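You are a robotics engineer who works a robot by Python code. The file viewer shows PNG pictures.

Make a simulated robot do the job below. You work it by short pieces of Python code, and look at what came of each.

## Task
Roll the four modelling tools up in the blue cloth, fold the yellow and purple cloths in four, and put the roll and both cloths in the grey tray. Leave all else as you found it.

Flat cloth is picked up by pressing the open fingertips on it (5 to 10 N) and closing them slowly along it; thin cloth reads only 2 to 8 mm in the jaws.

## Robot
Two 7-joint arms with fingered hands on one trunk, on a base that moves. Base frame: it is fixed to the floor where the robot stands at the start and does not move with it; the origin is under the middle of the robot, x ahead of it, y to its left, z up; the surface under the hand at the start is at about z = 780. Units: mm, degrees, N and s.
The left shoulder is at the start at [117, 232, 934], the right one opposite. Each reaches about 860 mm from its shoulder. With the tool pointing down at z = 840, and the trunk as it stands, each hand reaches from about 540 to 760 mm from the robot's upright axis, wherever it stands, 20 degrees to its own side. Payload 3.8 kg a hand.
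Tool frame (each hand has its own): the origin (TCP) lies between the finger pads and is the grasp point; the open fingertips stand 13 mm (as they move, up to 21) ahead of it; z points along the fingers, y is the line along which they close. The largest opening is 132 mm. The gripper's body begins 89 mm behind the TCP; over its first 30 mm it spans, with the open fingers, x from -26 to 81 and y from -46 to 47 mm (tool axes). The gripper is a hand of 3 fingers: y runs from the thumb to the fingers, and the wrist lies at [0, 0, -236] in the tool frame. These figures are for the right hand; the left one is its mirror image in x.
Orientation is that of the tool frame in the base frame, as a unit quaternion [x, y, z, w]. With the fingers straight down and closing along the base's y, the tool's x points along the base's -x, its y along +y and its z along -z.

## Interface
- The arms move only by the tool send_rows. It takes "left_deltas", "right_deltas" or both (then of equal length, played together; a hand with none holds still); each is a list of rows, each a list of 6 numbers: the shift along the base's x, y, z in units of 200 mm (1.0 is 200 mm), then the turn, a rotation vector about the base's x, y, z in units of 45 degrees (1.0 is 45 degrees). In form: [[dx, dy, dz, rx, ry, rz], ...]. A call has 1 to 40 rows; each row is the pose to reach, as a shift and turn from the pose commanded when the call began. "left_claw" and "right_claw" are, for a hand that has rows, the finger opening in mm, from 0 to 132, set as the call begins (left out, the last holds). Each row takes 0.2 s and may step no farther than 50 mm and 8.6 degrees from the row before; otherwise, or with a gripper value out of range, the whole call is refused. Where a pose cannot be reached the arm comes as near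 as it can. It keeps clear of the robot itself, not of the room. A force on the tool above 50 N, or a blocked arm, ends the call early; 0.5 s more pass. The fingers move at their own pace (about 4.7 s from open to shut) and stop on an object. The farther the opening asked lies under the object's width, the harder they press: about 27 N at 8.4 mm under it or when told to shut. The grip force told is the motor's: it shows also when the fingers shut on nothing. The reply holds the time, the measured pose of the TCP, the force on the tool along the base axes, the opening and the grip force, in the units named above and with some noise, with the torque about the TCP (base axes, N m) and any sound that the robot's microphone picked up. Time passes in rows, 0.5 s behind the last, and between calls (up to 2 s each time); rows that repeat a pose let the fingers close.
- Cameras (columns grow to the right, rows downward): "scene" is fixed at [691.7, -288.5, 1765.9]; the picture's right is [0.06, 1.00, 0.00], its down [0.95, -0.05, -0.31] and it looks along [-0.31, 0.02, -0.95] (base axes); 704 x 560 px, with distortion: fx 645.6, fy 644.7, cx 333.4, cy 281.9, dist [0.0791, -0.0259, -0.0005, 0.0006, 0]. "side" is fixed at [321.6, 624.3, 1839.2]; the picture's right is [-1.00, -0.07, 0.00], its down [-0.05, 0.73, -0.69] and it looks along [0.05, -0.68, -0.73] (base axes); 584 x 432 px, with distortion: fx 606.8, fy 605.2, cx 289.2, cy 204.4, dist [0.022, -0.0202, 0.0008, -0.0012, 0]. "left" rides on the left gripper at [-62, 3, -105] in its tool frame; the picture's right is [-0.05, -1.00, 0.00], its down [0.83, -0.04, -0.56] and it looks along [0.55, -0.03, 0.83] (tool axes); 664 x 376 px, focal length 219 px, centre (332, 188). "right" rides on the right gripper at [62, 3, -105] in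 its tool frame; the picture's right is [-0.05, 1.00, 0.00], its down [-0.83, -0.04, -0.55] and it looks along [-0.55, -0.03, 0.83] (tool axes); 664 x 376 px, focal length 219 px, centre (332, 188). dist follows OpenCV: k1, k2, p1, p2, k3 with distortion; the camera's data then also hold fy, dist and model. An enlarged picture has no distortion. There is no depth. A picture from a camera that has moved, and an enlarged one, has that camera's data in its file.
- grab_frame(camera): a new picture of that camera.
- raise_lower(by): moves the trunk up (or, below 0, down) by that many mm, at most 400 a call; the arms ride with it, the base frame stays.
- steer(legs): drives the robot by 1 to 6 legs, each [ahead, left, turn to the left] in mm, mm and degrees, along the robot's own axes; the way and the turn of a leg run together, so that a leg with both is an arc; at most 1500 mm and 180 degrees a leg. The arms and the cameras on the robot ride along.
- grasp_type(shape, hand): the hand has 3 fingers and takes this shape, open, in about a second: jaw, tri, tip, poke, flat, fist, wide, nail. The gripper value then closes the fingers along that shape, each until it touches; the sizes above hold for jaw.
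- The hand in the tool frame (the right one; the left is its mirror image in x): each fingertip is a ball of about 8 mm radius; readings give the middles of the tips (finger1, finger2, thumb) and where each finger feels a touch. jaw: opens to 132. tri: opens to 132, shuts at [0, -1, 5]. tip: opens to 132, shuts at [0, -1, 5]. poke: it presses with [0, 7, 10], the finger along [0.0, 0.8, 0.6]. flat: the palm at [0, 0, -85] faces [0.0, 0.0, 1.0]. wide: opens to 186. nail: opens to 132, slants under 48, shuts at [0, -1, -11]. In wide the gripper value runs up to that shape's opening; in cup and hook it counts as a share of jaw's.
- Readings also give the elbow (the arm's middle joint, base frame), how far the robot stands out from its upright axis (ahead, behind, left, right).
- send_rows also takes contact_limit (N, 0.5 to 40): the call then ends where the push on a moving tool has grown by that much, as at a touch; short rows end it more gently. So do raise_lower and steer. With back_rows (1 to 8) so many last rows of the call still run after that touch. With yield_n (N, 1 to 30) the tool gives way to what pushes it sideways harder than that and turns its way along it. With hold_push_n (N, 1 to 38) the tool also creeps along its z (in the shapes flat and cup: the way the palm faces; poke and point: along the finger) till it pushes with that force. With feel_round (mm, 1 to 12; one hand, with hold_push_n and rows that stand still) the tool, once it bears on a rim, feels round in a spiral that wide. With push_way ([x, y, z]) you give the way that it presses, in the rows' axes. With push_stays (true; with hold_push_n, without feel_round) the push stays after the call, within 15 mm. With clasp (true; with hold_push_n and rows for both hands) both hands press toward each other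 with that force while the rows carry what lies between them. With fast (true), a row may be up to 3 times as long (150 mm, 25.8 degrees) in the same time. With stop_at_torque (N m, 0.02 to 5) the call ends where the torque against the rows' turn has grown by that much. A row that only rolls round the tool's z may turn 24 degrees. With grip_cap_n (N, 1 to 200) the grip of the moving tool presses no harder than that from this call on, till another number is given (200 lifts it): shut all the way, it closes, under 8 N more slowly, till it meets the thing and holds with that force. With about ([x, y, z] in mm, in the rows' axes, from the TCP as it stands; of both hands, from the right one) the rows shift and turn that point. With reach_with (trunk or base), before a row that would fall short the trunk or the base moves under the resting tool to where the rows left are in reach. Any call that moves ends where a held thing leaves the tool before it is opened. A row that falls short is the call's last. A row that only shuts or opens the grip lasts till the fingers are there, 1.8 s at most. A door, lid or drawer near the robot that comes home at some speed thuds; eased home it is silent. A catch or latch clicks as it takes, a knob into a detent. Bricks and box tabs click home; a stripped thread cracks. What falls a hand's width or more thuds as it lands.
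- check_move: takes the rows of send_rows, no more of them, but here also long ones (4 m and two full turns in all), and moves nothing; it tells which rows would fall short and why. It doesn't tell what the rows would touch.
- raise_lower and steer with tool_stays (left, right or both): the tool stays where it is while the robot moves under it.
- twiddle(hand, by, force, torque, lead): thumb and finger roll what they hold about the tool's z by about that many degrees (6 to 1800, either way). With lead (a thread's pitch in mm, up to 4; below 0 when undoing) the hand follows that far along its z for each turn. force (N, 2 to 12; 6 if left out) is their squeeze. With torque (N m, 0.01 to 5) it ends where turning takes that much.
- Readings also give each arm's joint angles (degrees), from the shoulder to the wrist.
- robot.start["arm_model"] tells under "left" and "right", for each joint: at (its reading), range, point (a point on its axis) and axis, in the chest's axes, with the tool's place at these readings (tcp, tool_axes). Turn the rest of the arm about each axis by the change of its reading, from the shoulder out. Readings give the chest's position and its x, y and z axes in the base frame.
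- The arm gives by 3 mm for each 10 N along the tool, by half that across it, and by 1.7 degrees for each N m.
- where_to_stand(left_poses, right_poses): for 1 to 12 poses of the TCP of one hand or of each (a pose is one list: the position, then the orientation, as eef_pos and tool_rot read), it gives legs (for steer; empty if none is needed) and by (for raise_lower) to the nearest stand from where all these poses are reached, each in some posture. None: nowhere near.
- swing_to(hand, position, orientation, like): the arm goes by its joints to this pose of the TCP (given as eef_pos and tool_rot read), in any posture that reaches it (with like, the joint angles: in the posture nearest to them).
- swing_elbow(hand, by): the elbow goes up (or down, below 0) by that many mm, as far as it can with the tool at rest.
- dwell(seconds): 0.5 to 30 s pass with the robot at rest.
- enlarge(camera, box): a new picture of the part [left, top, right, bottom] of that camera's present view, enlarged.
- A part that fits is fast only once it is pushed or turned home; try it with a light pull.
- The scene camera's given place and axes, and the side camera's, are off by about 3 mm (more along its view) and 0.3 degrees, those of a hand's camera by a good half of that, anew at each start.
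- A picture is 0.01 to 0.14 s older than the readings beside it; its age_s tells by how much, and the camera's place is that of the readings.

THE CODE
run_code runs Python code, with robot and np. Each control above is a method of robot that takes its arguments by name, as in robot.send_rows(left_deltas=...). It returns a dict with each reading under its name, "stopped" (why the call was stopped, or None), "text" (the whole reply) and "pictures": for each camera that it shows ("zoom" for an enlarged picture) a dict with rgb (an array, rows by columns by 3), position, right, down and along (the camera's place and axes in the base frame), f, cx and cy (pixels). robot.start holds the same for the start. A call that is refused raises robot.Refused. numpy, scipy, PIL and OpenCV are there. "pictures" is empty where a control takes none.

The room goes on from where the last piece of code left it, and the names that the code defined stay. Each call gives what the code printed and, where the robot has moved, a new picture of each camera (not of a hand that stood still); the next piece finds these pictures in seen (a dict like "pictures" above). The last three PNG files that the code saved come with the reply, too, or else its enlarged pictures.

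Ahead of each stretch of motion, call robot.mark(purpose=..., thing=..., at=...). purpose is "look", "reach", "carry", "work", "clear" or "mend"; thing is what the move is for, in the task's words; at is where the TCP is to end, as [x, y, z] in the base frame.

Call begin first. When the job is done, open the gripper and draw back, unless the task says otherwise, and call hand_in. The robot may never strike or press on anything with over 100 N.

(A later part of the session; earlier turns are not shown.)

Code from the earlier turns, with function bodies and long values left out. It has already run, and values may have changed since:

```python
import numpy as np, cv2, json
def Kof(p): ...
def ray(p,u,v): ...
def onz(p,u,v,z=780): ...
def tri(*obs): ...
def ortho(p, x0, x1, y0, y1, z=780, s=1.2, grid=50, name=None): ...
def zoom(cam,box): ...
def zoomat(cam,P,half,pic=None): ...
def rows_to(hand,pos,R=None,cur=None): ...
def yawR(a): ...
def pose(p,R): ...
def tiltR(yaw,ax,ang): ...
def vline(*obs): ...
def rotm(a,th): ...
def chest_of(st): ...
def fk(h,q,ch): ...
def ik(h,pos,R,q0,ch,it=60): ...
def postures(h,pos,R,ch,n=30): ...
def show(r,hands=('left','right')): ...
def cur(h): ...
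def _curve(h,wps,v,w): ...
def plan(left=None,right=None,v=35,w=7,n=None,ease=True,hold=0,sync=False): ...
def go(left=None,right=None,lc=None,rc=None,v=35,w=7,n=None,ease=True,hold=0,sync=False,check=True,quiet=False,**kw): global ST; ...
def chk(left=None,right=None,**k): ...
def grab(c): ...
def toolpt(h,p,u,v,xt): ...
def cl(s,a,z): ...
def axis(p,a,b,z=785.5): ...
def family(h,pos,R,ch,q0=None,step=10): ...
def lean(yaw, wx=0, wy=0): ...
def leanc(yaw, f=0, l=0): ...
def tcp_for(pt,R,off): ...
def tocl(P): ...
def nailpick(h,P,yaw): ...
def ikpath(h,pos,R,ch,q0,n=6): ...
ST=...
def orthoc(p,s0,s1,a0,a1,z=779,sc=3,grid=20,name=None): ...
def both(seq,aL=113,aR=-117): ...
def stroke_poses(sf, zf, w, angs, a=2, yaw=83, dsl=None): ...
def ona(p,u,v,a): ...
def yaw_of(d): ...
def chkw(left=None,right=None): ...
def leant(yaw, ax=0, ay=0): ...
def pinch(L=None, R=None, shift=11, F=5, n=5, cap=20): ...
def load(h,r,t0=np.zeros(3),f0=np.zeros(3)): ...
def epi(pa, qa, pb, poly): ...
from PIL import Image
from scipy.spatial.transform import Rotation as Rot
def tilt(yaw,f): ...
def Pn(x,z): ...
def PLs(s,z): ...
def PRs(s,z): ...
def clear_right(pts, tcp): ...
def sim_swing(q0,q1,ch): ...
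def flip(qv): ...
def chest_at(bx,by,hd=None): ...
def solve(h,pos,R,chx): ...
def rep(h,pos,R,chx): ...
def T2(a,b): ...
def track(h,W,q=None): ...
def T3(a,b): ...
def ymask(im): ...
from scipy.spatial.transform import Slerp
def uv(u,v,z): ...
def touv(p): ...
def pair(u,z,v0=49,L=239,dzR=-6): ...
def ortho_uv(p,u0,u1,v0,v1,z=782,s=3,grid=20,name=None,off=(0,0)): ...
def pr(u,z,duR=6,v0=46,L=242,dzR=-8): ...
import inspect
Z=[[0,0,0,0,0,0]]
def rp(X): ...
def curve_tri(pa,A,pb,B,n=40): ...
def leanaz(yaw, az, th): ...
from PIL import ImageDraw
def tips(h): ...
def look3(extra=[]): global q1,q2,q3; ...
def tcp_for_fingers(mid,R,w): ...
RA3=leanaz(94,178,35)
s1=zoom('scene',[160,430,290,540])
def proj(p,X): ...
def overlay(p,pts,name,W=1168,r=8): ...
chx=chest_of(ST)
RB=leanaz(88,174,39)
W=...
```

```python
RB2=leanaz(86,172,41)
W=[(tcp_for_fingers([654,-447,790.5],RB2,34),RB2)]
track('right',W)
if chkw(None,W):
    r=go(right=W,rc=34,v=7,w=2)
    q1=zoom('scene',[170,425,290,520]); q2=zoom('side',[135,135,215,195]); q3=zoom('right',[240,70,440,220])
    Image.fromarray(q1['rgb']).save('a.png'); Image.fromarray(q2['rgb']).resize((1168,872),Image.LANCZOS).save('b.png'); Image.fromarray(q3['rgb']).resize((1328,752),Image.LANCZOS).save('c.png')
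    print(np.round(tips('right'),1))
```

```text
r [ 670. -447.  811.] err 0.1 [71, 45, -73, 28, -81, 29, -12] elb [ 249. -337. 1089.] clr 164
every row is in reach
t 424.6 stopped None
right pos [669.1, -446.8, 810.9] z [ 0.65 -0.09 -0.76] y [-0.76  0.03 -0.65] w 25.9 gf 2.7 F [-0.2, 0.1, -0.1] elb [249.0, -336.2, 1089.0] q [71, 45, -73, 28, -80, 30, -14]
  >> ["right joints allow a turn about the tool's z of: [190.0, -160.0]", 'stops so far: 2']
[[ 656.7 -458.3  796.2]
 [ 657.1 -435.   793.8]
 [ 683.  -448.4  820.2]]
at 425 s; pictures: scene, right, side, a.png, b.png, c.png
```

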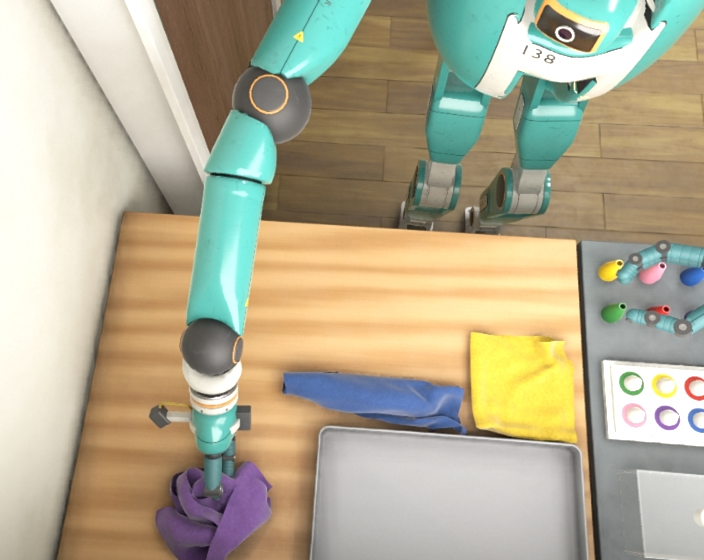

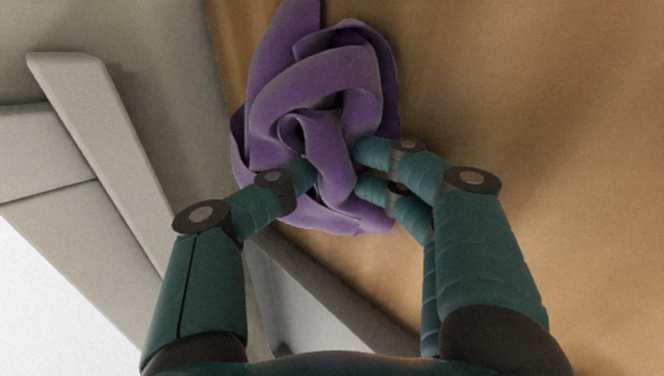

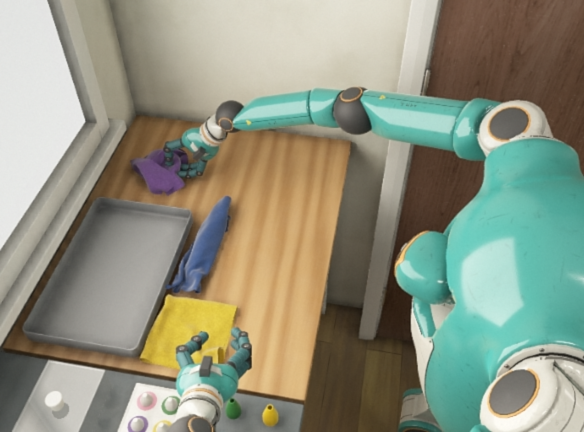

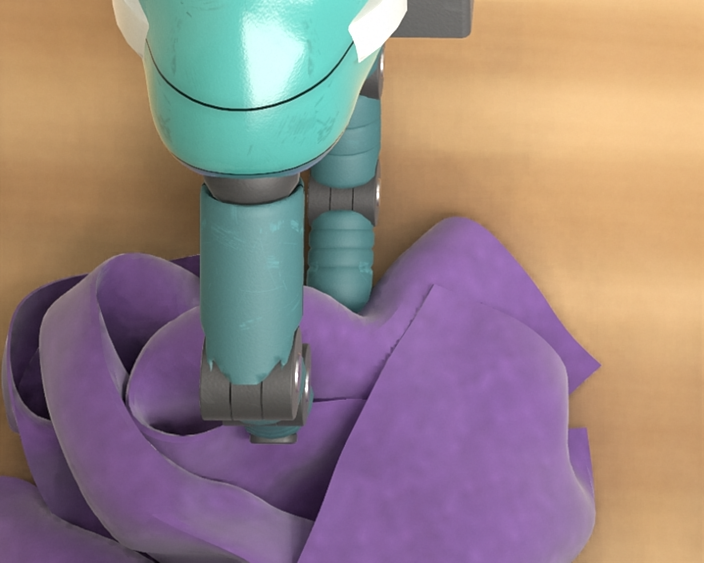

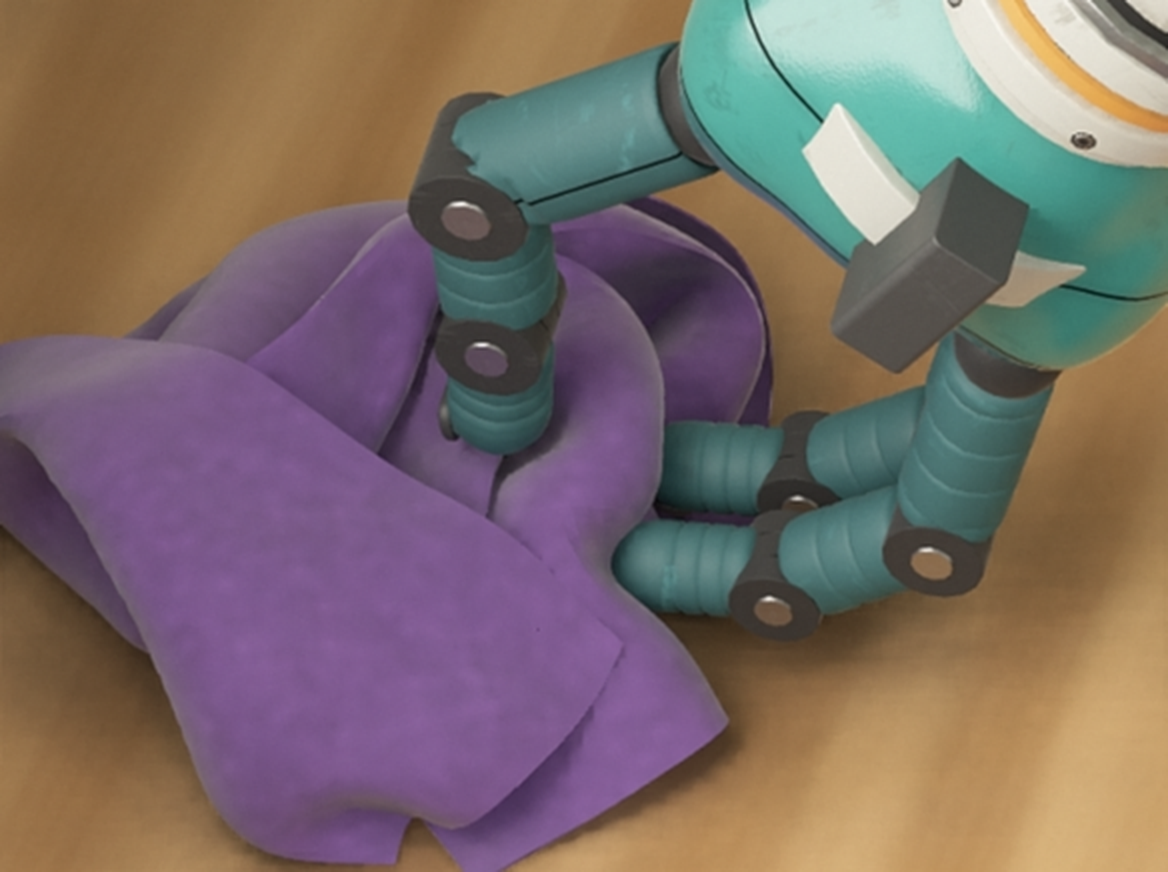

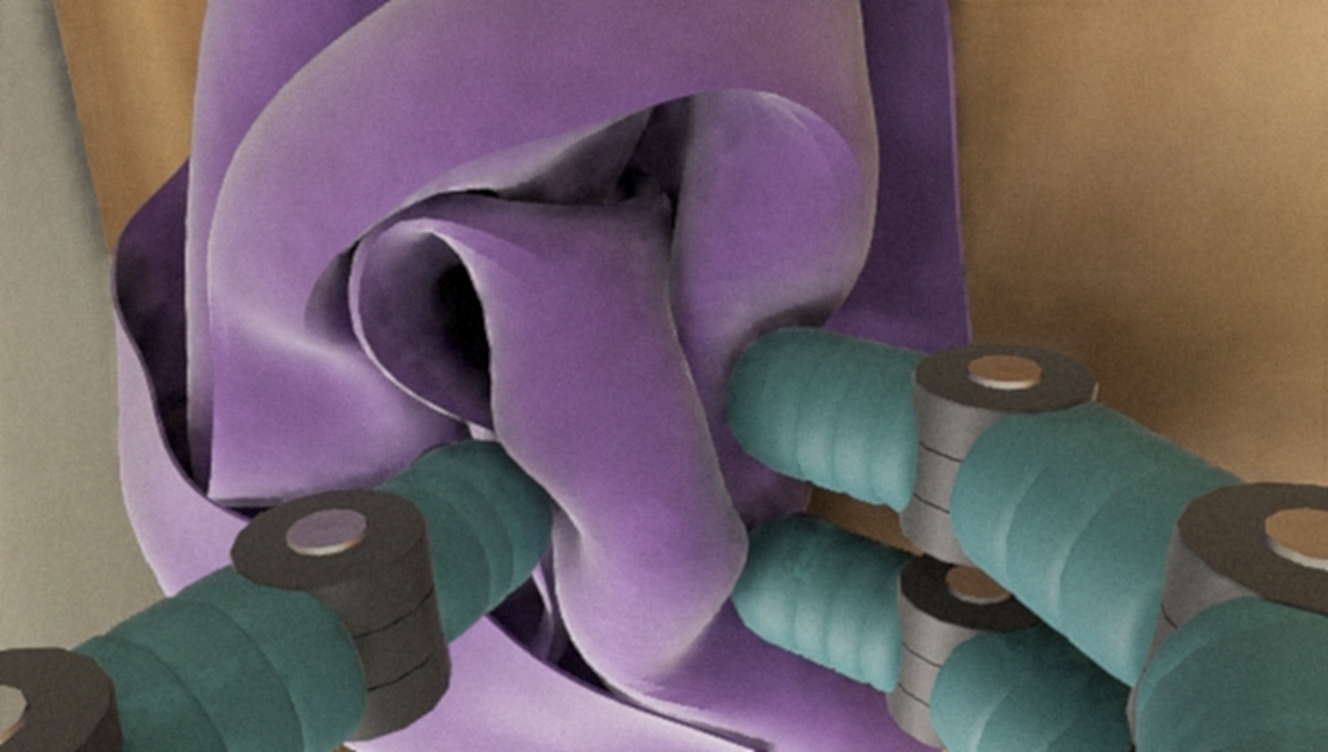

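```python
p,R=cur('right')
r=go(right=[(p+[-2,0,-2],R)],rc=0,n=5,ease=False,hold=2,grip_cap_n=20)
print(ST['right_fingertips'])
robot.mark(purpose='carry',thing='purple cloth',at=[470.,-120.,1210.])
W=[(np.array([665,-438,845.]),RB2),(np.array([660,-415,890.]),leanaz(86,172,36))]
track('right',W)
if ST['right_grasp_force']>15 and chkw(None,W):
    r=go(right=W,v=20)
    q2=zoom('side',[115,100,245,215]); q3=zoom('right',[200,40,480,250])
    Image.fromarray(q2['rgb']).resize((1168,872),Image.LANCZOS).save('b.png'); Image.fromarray(q3['rgb']).save('c.png')
```

```text
t 426.3 stopped None
right pos [667.7, -447.1, 808.9] z [ 0.65 -0.09 -0.76] y [-0.76  0.03 -0.65] w 5.8 gf 20.1 F [-0.4, 0.0, 0.0] elb [248.2, -337.0, 1088.1] q [70, 45, -73, 28, -80, 29, -13]
  >> ["right joints allow a turn about the tool's z of: [190.0, -160.0]", 'stops so far: 2']
[[12.5, 6.7, 3.0], [-12.7, 7.4, 3.8], [-0.2, -4.1, 0.7]]
r [ 665. -438.  845.] err 0.0 [74, 53, -80, 44, -88, 29, 4] elb [ 233. -368. 1122.] clr 129
r [ 660. -415.  890.] err 0.0 [80, 57, -82, 51, -90, 39, 11] elb [ 234. -375. 1158.] clr 125
every row is in reach
t 428.0 stopped None
right pos [659.7, -415.2, 890.4] z [ 0.58 -0.09 -0.81] y [-0.81  0.04 -0.59] w 4.7 gf 20.3 F [0.2, 0.3, 0.0] elb [234.0, -374.9, 1159.1] q [80, 57, -82, 52, -92, 39, 12]
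  >> ["right joints allow a turn about the tool's z of: [160.0, -180.0]", 'stops so far: 2']
at 428 s; pictures: scene, right, side, b.png, c.png
```

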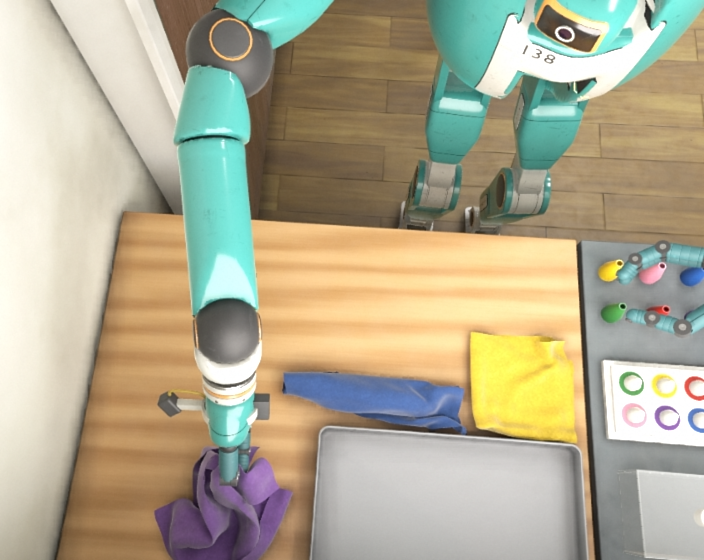

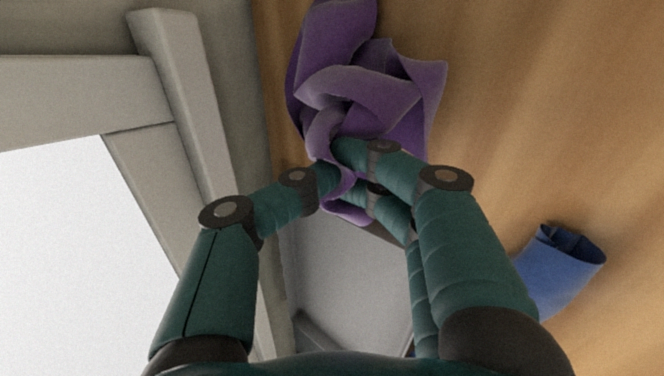

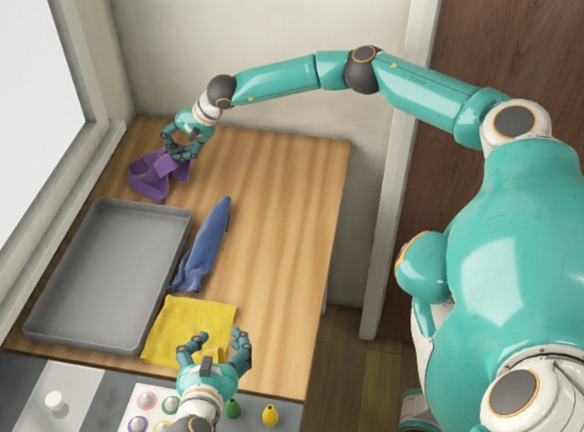

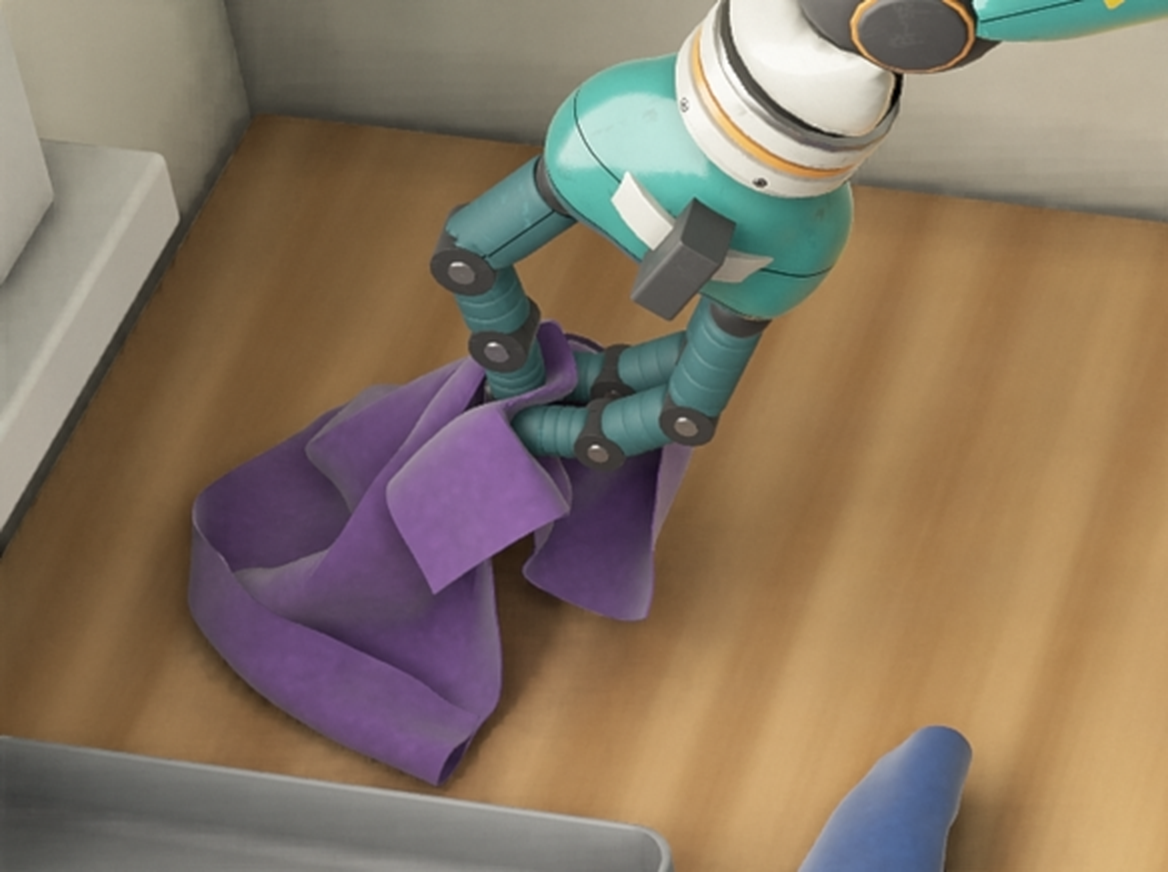

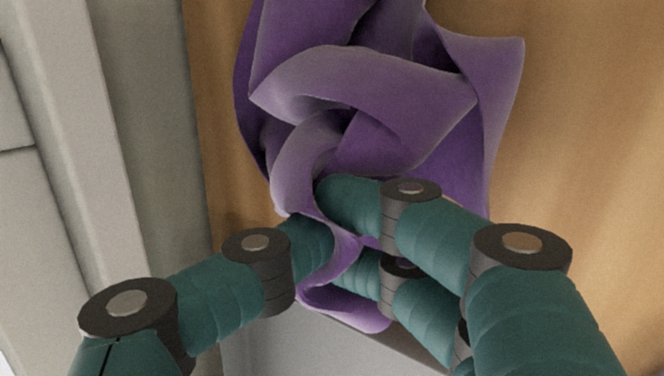

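```python
RH=lean(88,-12,-20)
W=[(np.array([665,-415,990.]),leanaz(86,172,32)),(np.array([650,-395,1100.]),leanaz(86,175,28)),(np.array([615,-320,1175.]),leanaz(86,185,24)),(np.array([545,-180,1185.]),lean(87,-15,-12)),(np.array([470,-60,1175.]),RH)]
track('right',W)
if chkw(None,W):
    robot.mark(purpose='carry',thing='purple cloth',at=[470.,-60.,1175.])
    r=go(right=W,v=32)
```

```text
r [ 665. -415.  990.] err 0.0 [90, 58, -80, 47, -86, 54, 5] elb [ 244. -366. 1206.] clr 138
r [ 650. -395. 1100.] err 0.0 [101, 58, -79, 44, -83, 70, 3] elb [ 246. -352. 1261.] clr 150
r [ 615. -320. 1175.] err 0.0 [110, 61, -78, 53, -80, 82, 14] elb [ 234. -348. 1303.] clr 147
r [ 545. -180. 1185.] err 0.0 [112, 62, -74, 73, -71, 87, 34] elb [ 227. -350. 1315.] clr 142
r [ 470.  -60. 1175.] err 0.0 [112, 62, -71, 95, -65, 79, 54] elb [ 224. -352. 1317.] clr 139
every row is in reach
t 433.4 stopped None
right pos [470.0, -59.8, 1174.0] z [ 0.2   0.34 -0.92] y [-0.98  0.07 -0.19] w 4.7 gf 19.7 F [-0.4, -0.1, -0.6] elb [221.9, -352.0, 1320.0] q [113, 62, -72, 95, -64, 78, 54]
  >> ["right joints allow a turn about the tool's z of: [150.0, -230.0]", 'stops so far: 2']
at 433 s; pictures: scene, right, side
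```

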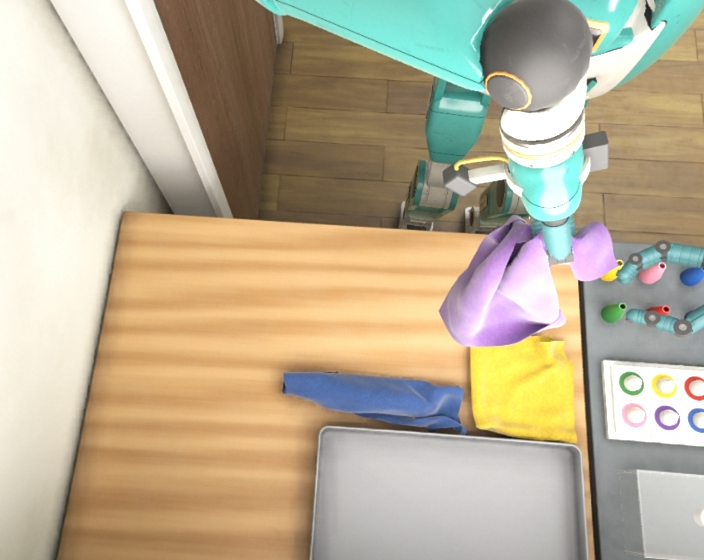

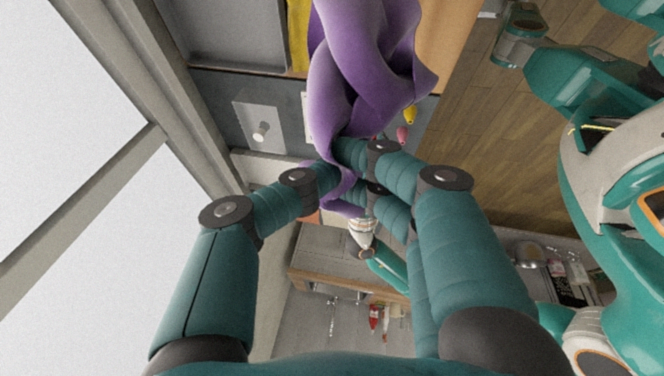

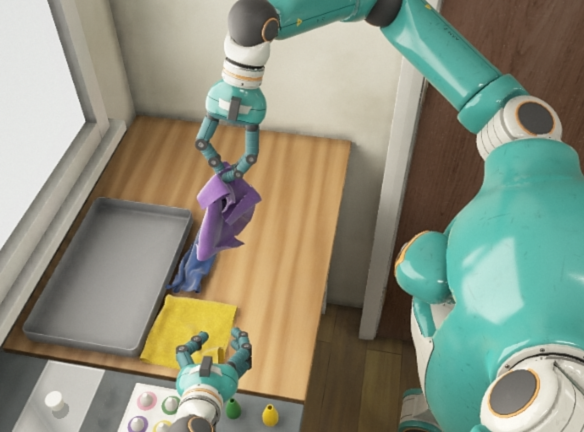

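```python
h1=zoom('scene',[430,200,640,360]); h2=zoom('side',[160,140,300,280]); h3=grab('left'); h4=grab('right')
Image.fromarray(h1['rgb']).save('a.png'); Image.fromarray(h2['rgb']).resize((1168,872),Image.LANCZOS).save('b.png')
Image.fromarray(np.vstack([h3['rgb'],h4['rgb']])).resize((996,1128),Image.LANCZOS).save('c.png')
```

```text
at 435 s; pictures: a.png, b.png, c.png
```

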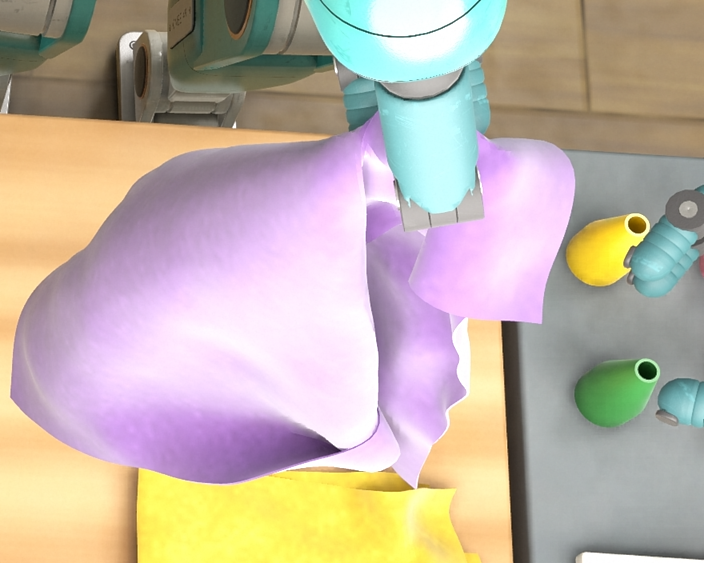

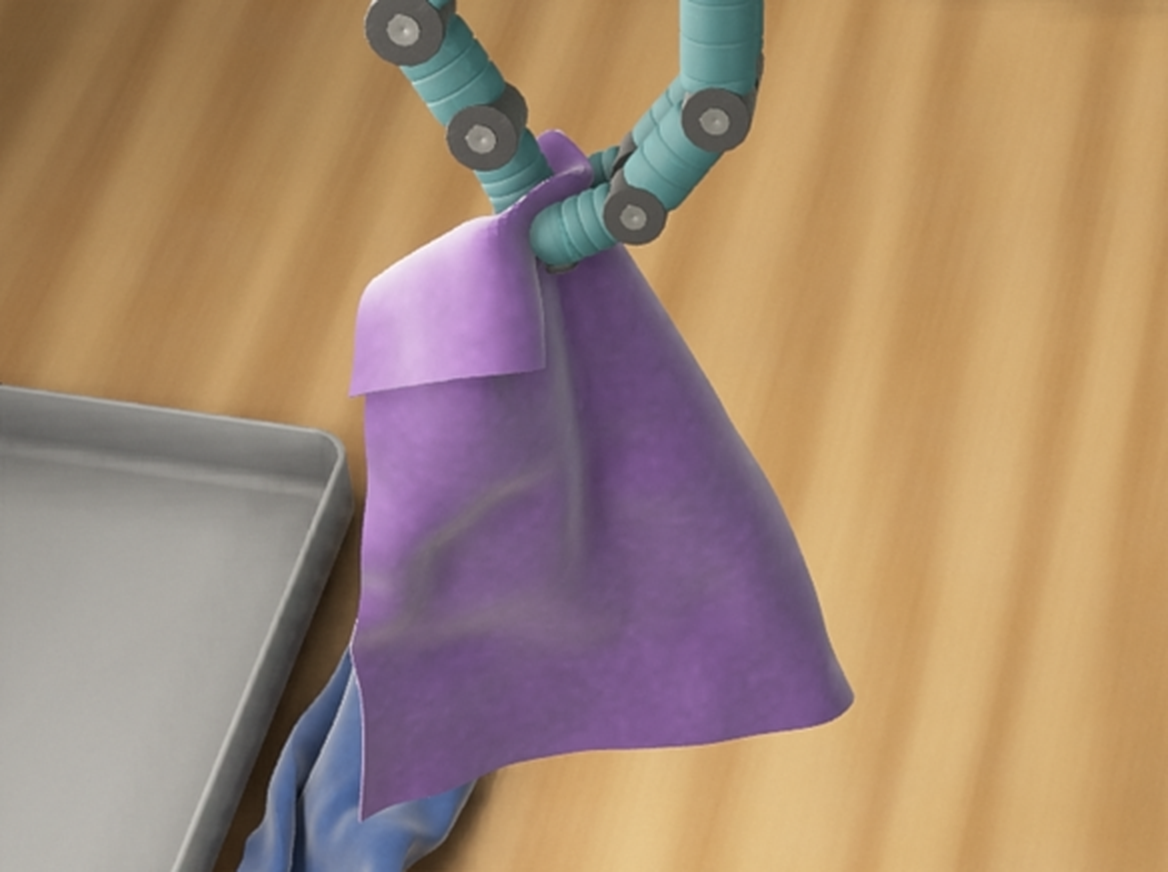

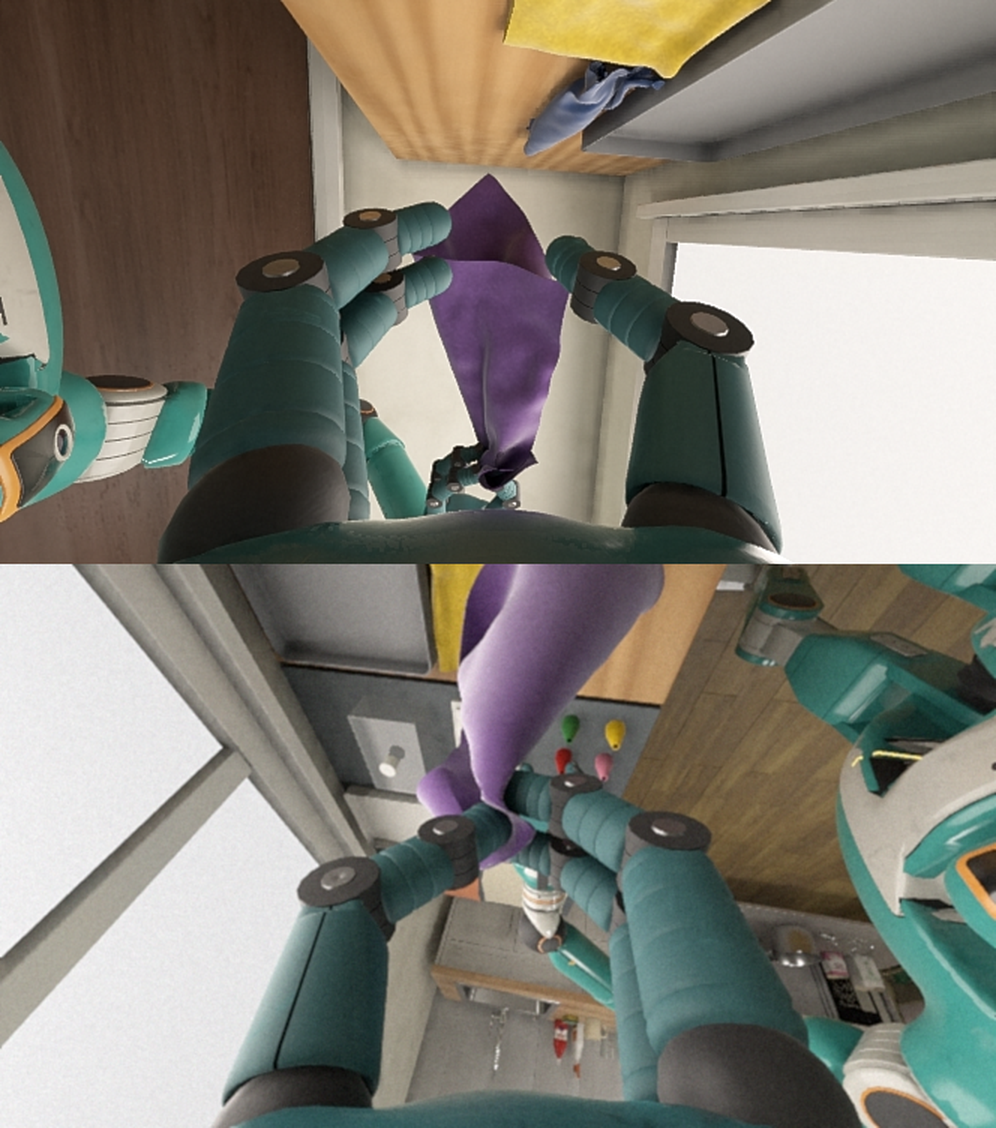

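```python
h1=zoom('scene',[430,200,640,360]); h2=zoom('side',[160,140,300,280]); h3=zoom('left',[230,100,450,360])
Image.fromarray(h1['rgb']).resize((1056,844),Image.LANCZOS).save('a.png'); Image.fromarray(h2['rgb']).resize((1168,872),Image.LANCZOS).save('b.png')
Image.fromarray(h3['rgb']).resize((1328,752),Image.LANCZOS).save('c.png')
print('B',tri((h1,541,322),(h2,175,198)))
print('B edge end1',tri((h1,560,145),(h2,272,184)))
print('B edge end2',tri((h1,412,285),(h2,186,142)))
print('adj',tri((h1,416,487),(h2,181,410)))
```

```text
B (array([ 516.6,  -21.6, 1143.6]), [1.3, 1.3])
B edge end1 (array([ 466.6,  -15.3, 1162.9]), [0.9, 0.9])
B edge end2 (array([ 510.8,  -58.1, 1150.6]), [7.2, 7.2])
adj (array([529.9,  -8.5, 981.8]), [1.1, 1.1])
at 438 s; pictures: a.png, b.png, c.png
```

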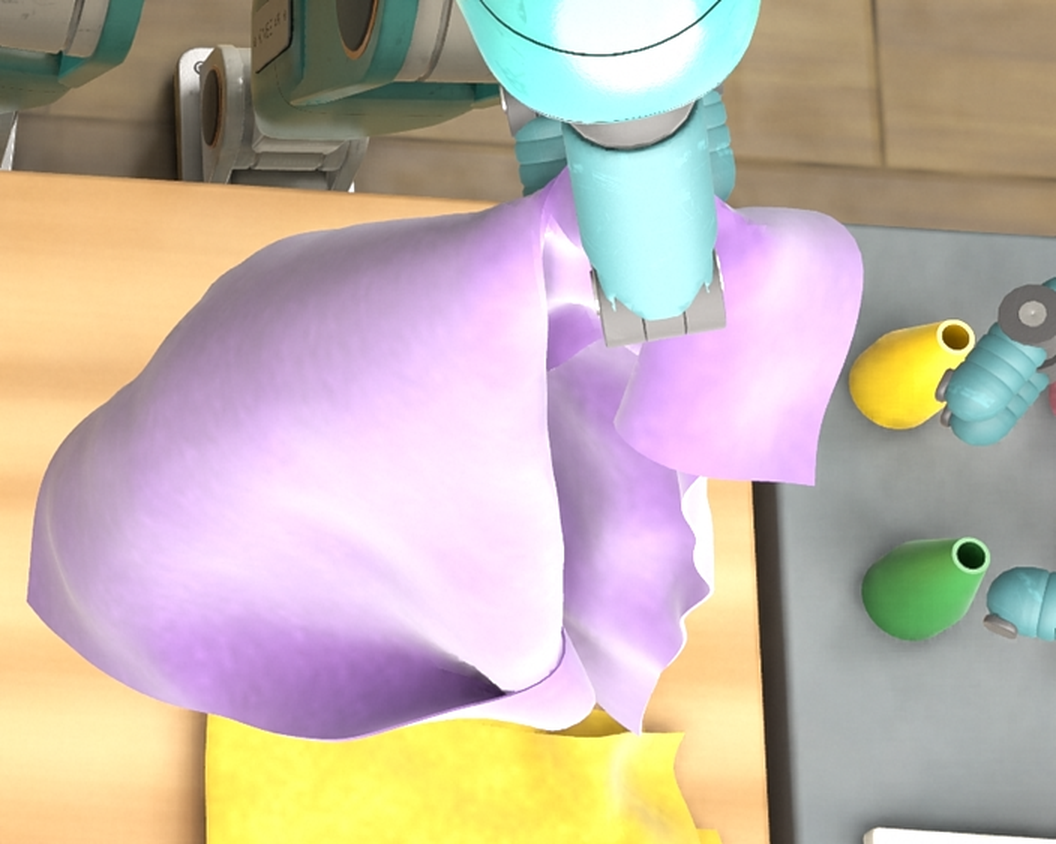

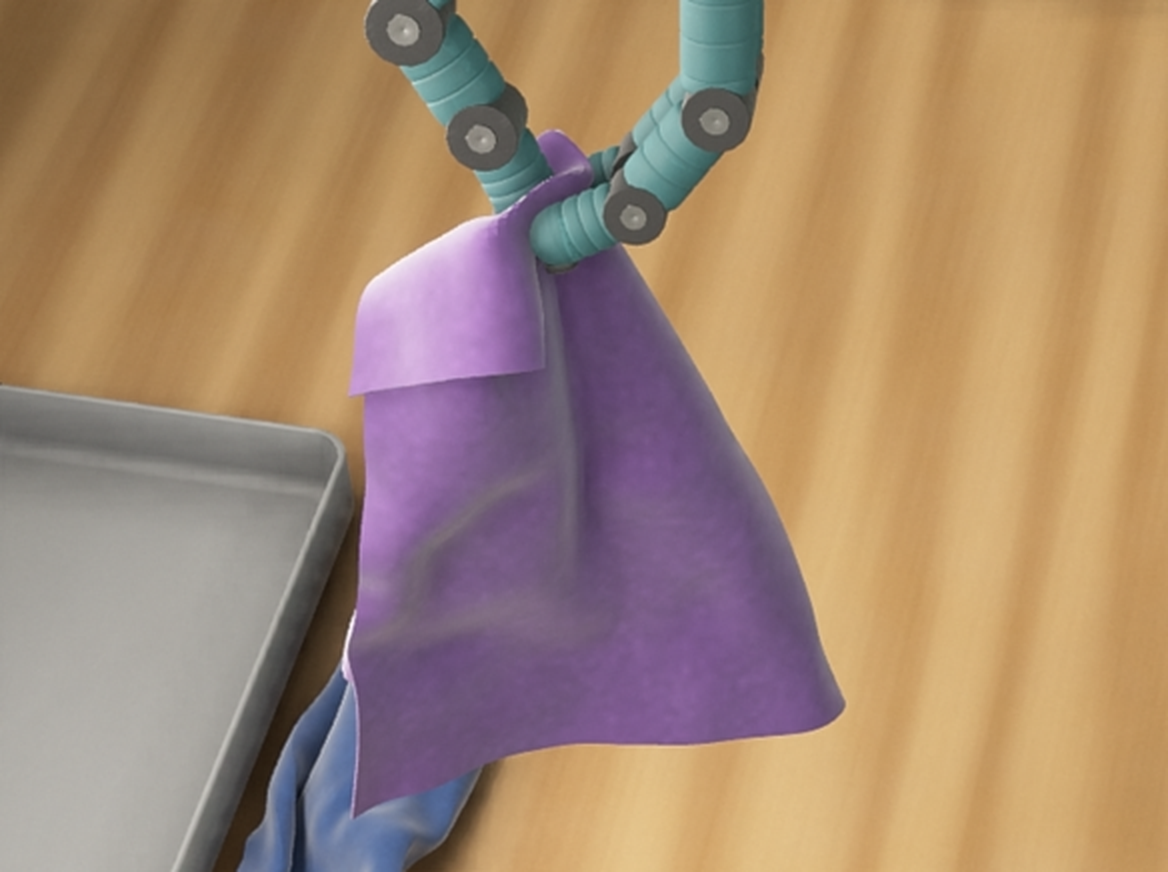

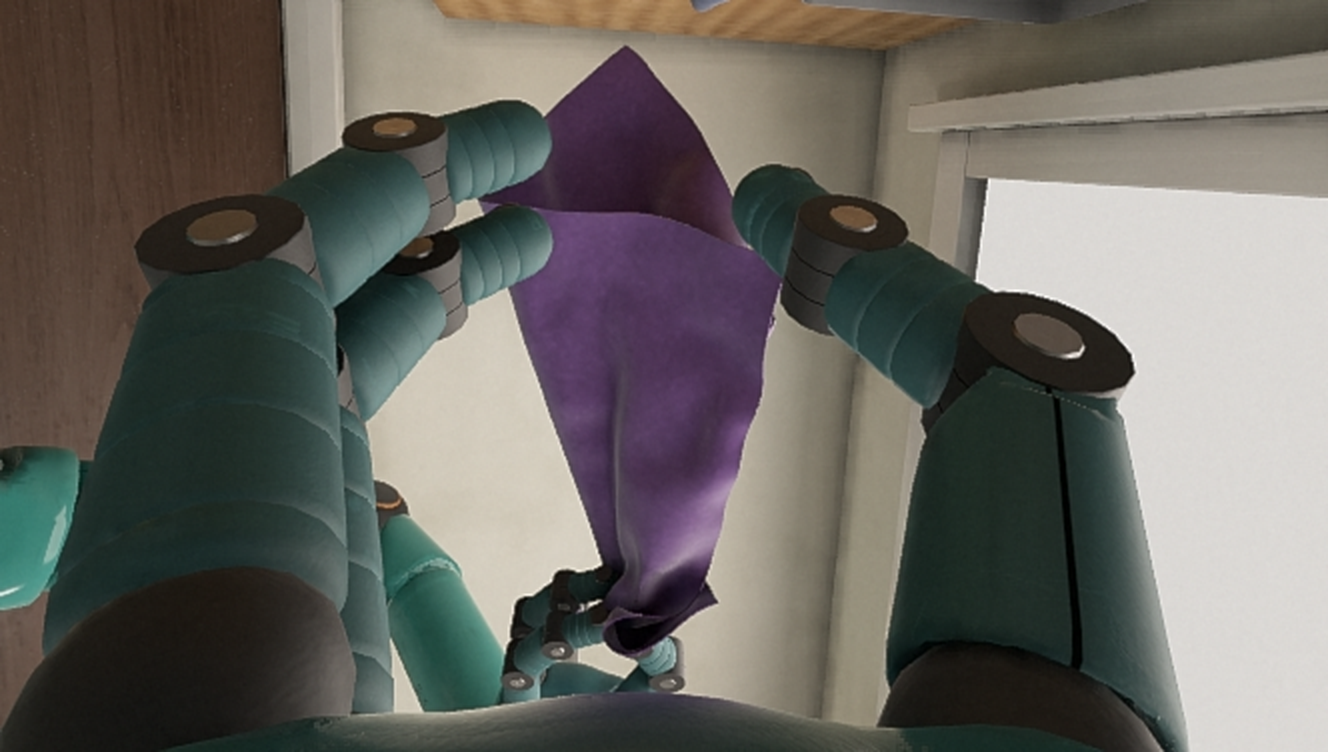

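```python
def frame(z,x):
    z=np.array(z,float); z/=np.linalg.norm(z); x=np.array(x,float); x-=z*(x@z); x/=np.linalg.norm(x)
    return Rot.from_matrix(np.c_[x,np.cross(z,x),z])
B=np.array([517.5,-20.5,1143.]); e1=np.array([-0.93,0.1,0.35]); e2=np.array([-0.08,-0.98,0.15])
RG=frame([-0.02,-1,0.06],e1); zg=RG.apply([0,0,1]); xg=RG.apply([1,0,0])
G=B+14*xg+11*zg-5*zg
W=[(np.array([490,85,1060.]),Slerp([0,1],Rot.concatenate([cur('left')[1],RG]))(0.55)),(G-48*zg,RG)]
track('left',W+[(G,RG)]); print(G)
if chkw(W+[(G,RG)],None):
    robot.mark(purpose='reach',thing='purple cloth',at=[float(x) for x in G])
    r=go(left=W,v=32,w=8)
    h1=zoom('scene',[500,190,700,350]); h2=zoom('side',[160,140,300,280]); h3=zoom('left',[220,50,450,230])
    Image.fromarray(h1['rgb']).resize((1056,844),Image.LANCZOS).save('a.png'); Image.fromarray(h2['rgb']).resize((1168,872),Image.LANCZOS).save('b.png')
    Image.fromarray(h3['rgb']).resize((1328,752),Image.LANCZOS).save('c.png')
```

```text
l [ 490.   85. 1060.] err 0.0 [45, 57, -31, 106, -52, 40, -8] elb [ 271.  532. 1049.] 
l [ 505.   22. 1145.] err 0.0 [52, 41, -24, 97, -54, 46, -37] elb [ 311.  451. 1019.] 
l [ 504.  -26. 1148.] err 0.0 [56, 37, -29, 95, -57, 41, -35] elb [ 328.  421. 1024.] 
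[ 504.3025703   -25.92852032 1148.32531842]
every row is in reach
t 441.2 stopped None
left pos [504.7, 22.2, 1145.4] z [-0.02 -1.    0.05] y [-0.35 -0.04 -0.94] w 35.6 gf 0.1 F [0.0, -0.1, -0.5] elb [311.9, 452.1, 1020.9] q [52, 41, -24, 97, -54, 46, -37]
  >> ["left joints allow a turn about the tool's z of: [140.0, -290.0]", 'stops so far: 2']
at 441 s; pictures: scene, left, side, a.png, b.png, c.png
```

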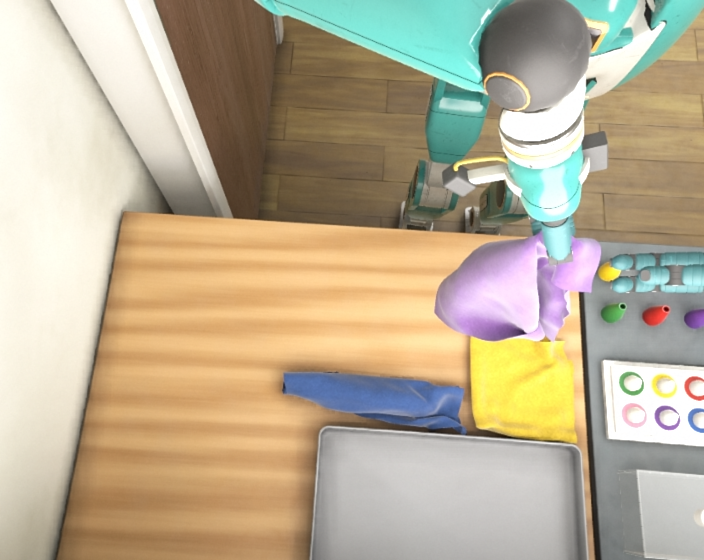

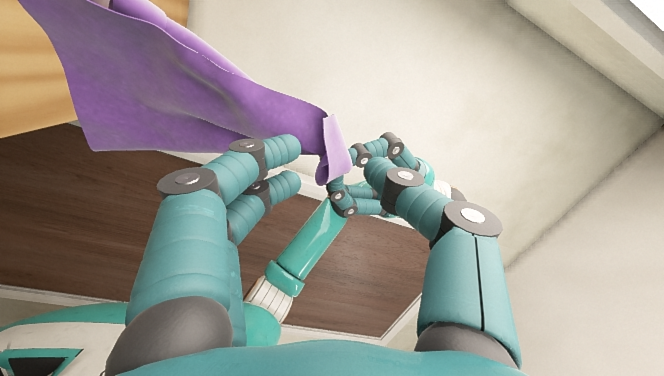

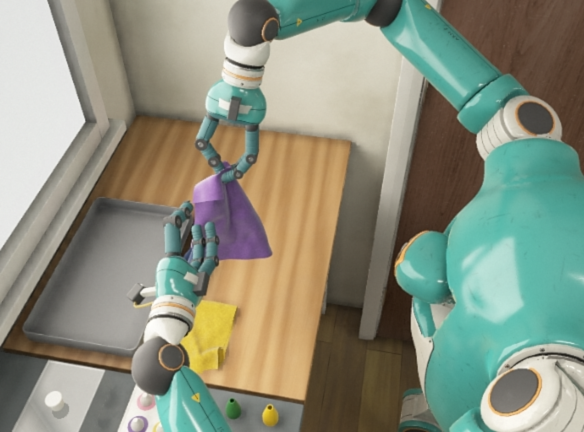

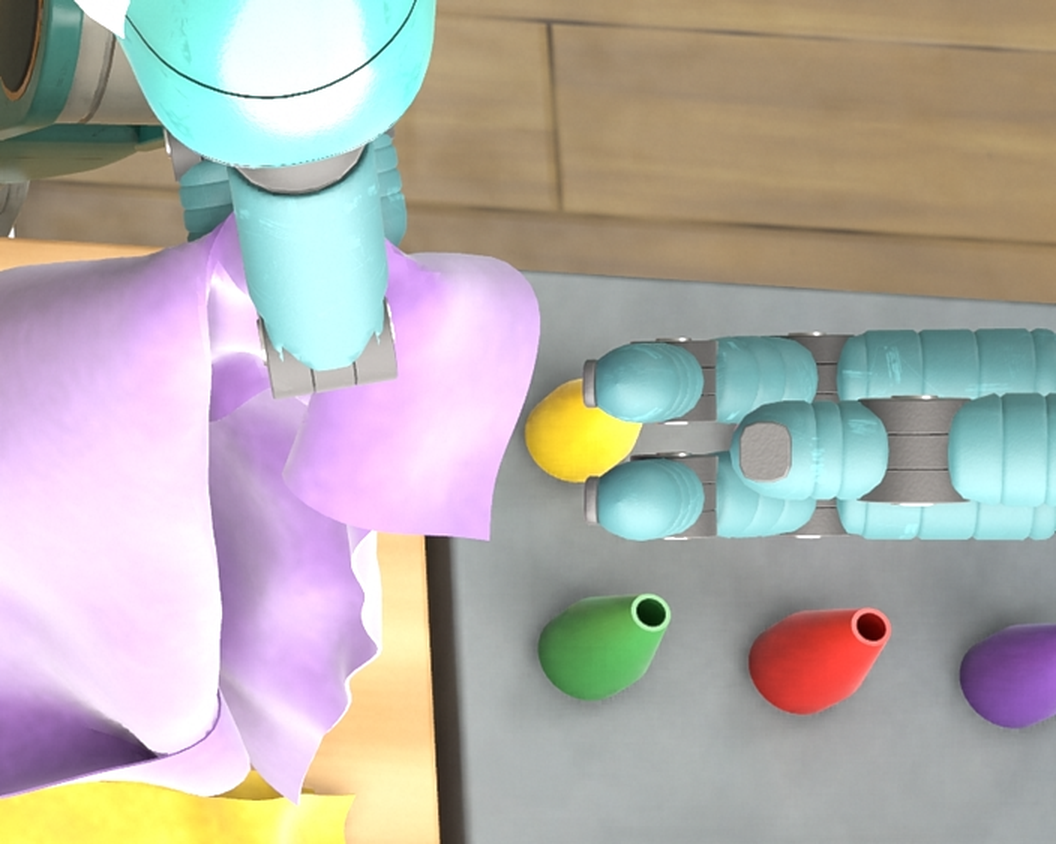

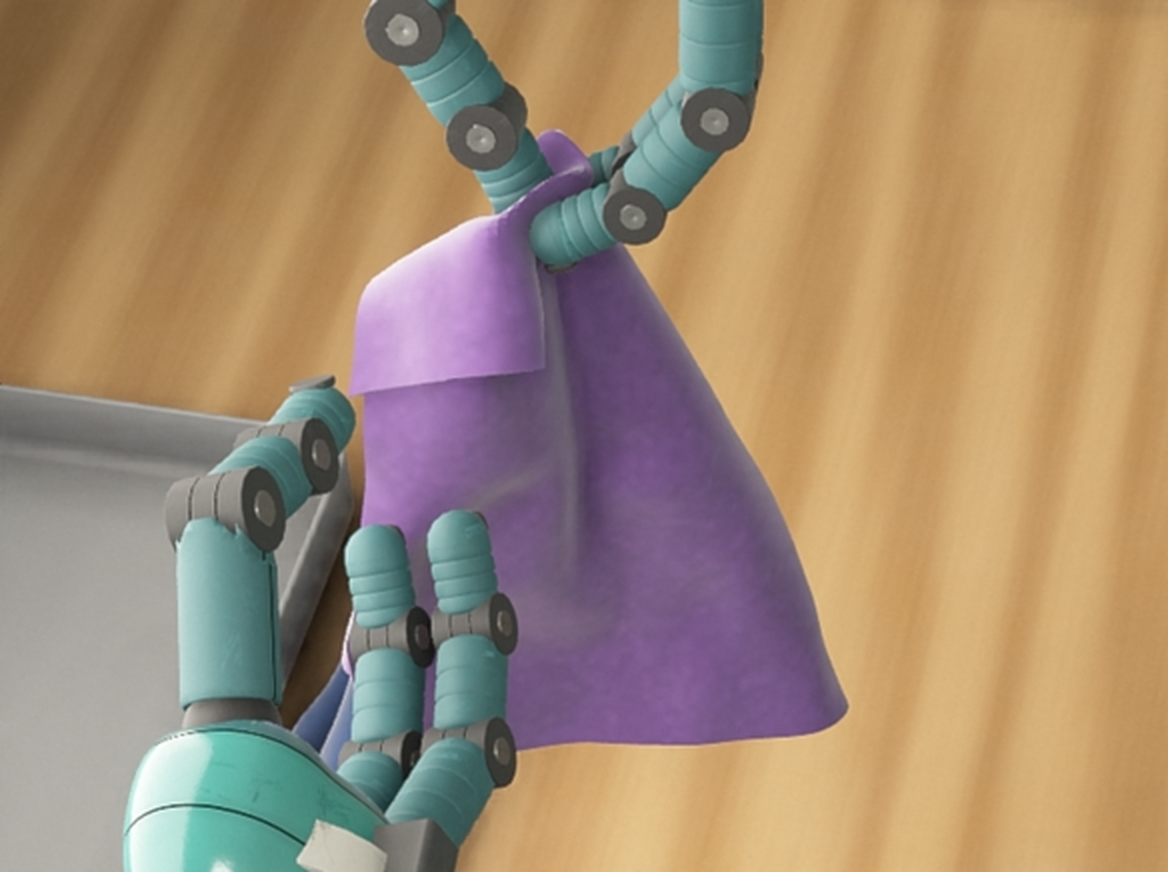

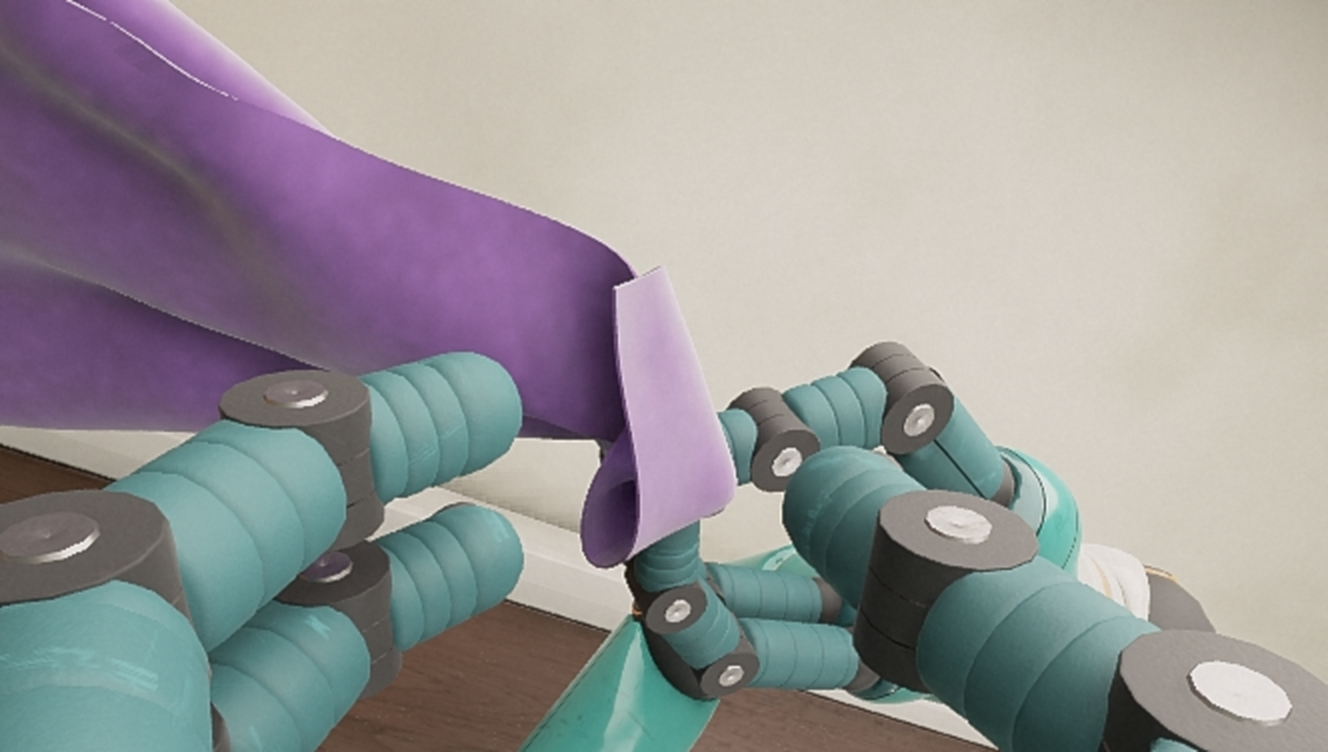

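```python
T=tips('left'); pL,RL_=cur('left')
offs=[proj(h1,T[0])-np.array([637,498])/1.5,proj(h1,T[1])-np.array([637,384])/1.5,proj(h1,T[2])-np.array([778,450])/1.5]; print(np.round(offs,1))
o1=np.mean(offs,0)
Bm=tri((h1,*(np.array([490,540])/1.5+o1)),(h3,614/2,290/2)); print(Bm, RL_.inv().apply(Bm[0]-pL))
Em=tri((h1,*(np.array([500,440])/1.5+o1)),(h3,630/2,420/2)); print(Em, RL_.inv().apply(Em[0]-pL))
```

```text
[[-13.3  19.9]
 [-12.9  11.9]
 [ -6.6  15.3]]
(array([ 517.8,  -21.6, 1135. ]), [0.1, 0.1]) [-17.60444259   6.89440358  42.90408839]
(array([ 499.8,  -19.7, 1145.1]), [1.4, 1.4]) [ 2.85080977  3.69289965 41.92785919]
at 441 s; pictures: none, as the robot has not moved
```

```python
G=pL+RL_.apply([-4.5,4.5,48.5])
r=go(left=[(pL+RL_.apply([-4,3,25]),RG),(G,RG)],v=14,lc=28)
h3=zoom('left',[220,50,450,230]); Image.fromarray(h3['rgb']).save('a.png')
r=robot.send_rows(left_deltas=Z*6,left_claw=0,grip_cap_n=20); ST.update(r); show(r,['left']); print(r['left_fingertips'])
h3=zoom('left',[220,50,450,230]); Image.fromarray(h3['rgb']).resize((1328,752),Image.LANCZOS).save('b.png')
h1=zoom('scene',[500,190,700,350]); Image.fromarray(h1['rgb']).save('c.png')
```

```text
t 442.6 stopped None
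left pos [505.8, -26.3, 1141.9] z [-0.02 -1.    0.06] y [-0.36 -0.05 -0.93] w 28.4 gf 0.0 F [-0.1, 0.1, -0.5] elb [326.0, 419.9, 1020.9] q [56, 36, -29, 94, -57, 41, -36]
  >> ["left joints allow a turn about the tool's z of: [140.0, -290.0]", 'stops so far: 2']
t 445.7 stopped None
left pos [506.0, -26.6, 1141.8] z [-0.02 -1.    0.06] y [-0.36 -0.05 -0.93] w 0.0 gf 19.9 F [-0.2, 0.1, -0.4] elb [326.0, 419.9, 1020.9] q [56, 36, -29, 94, -57, 41, -36]
[[-12.2, 3.5, 6.0], [11.7, 3.4, 7.0], [0.6, -4.9, 4.9]]
at 446 s; pictures: scene, left, side, a.png, b.png, c.png
```

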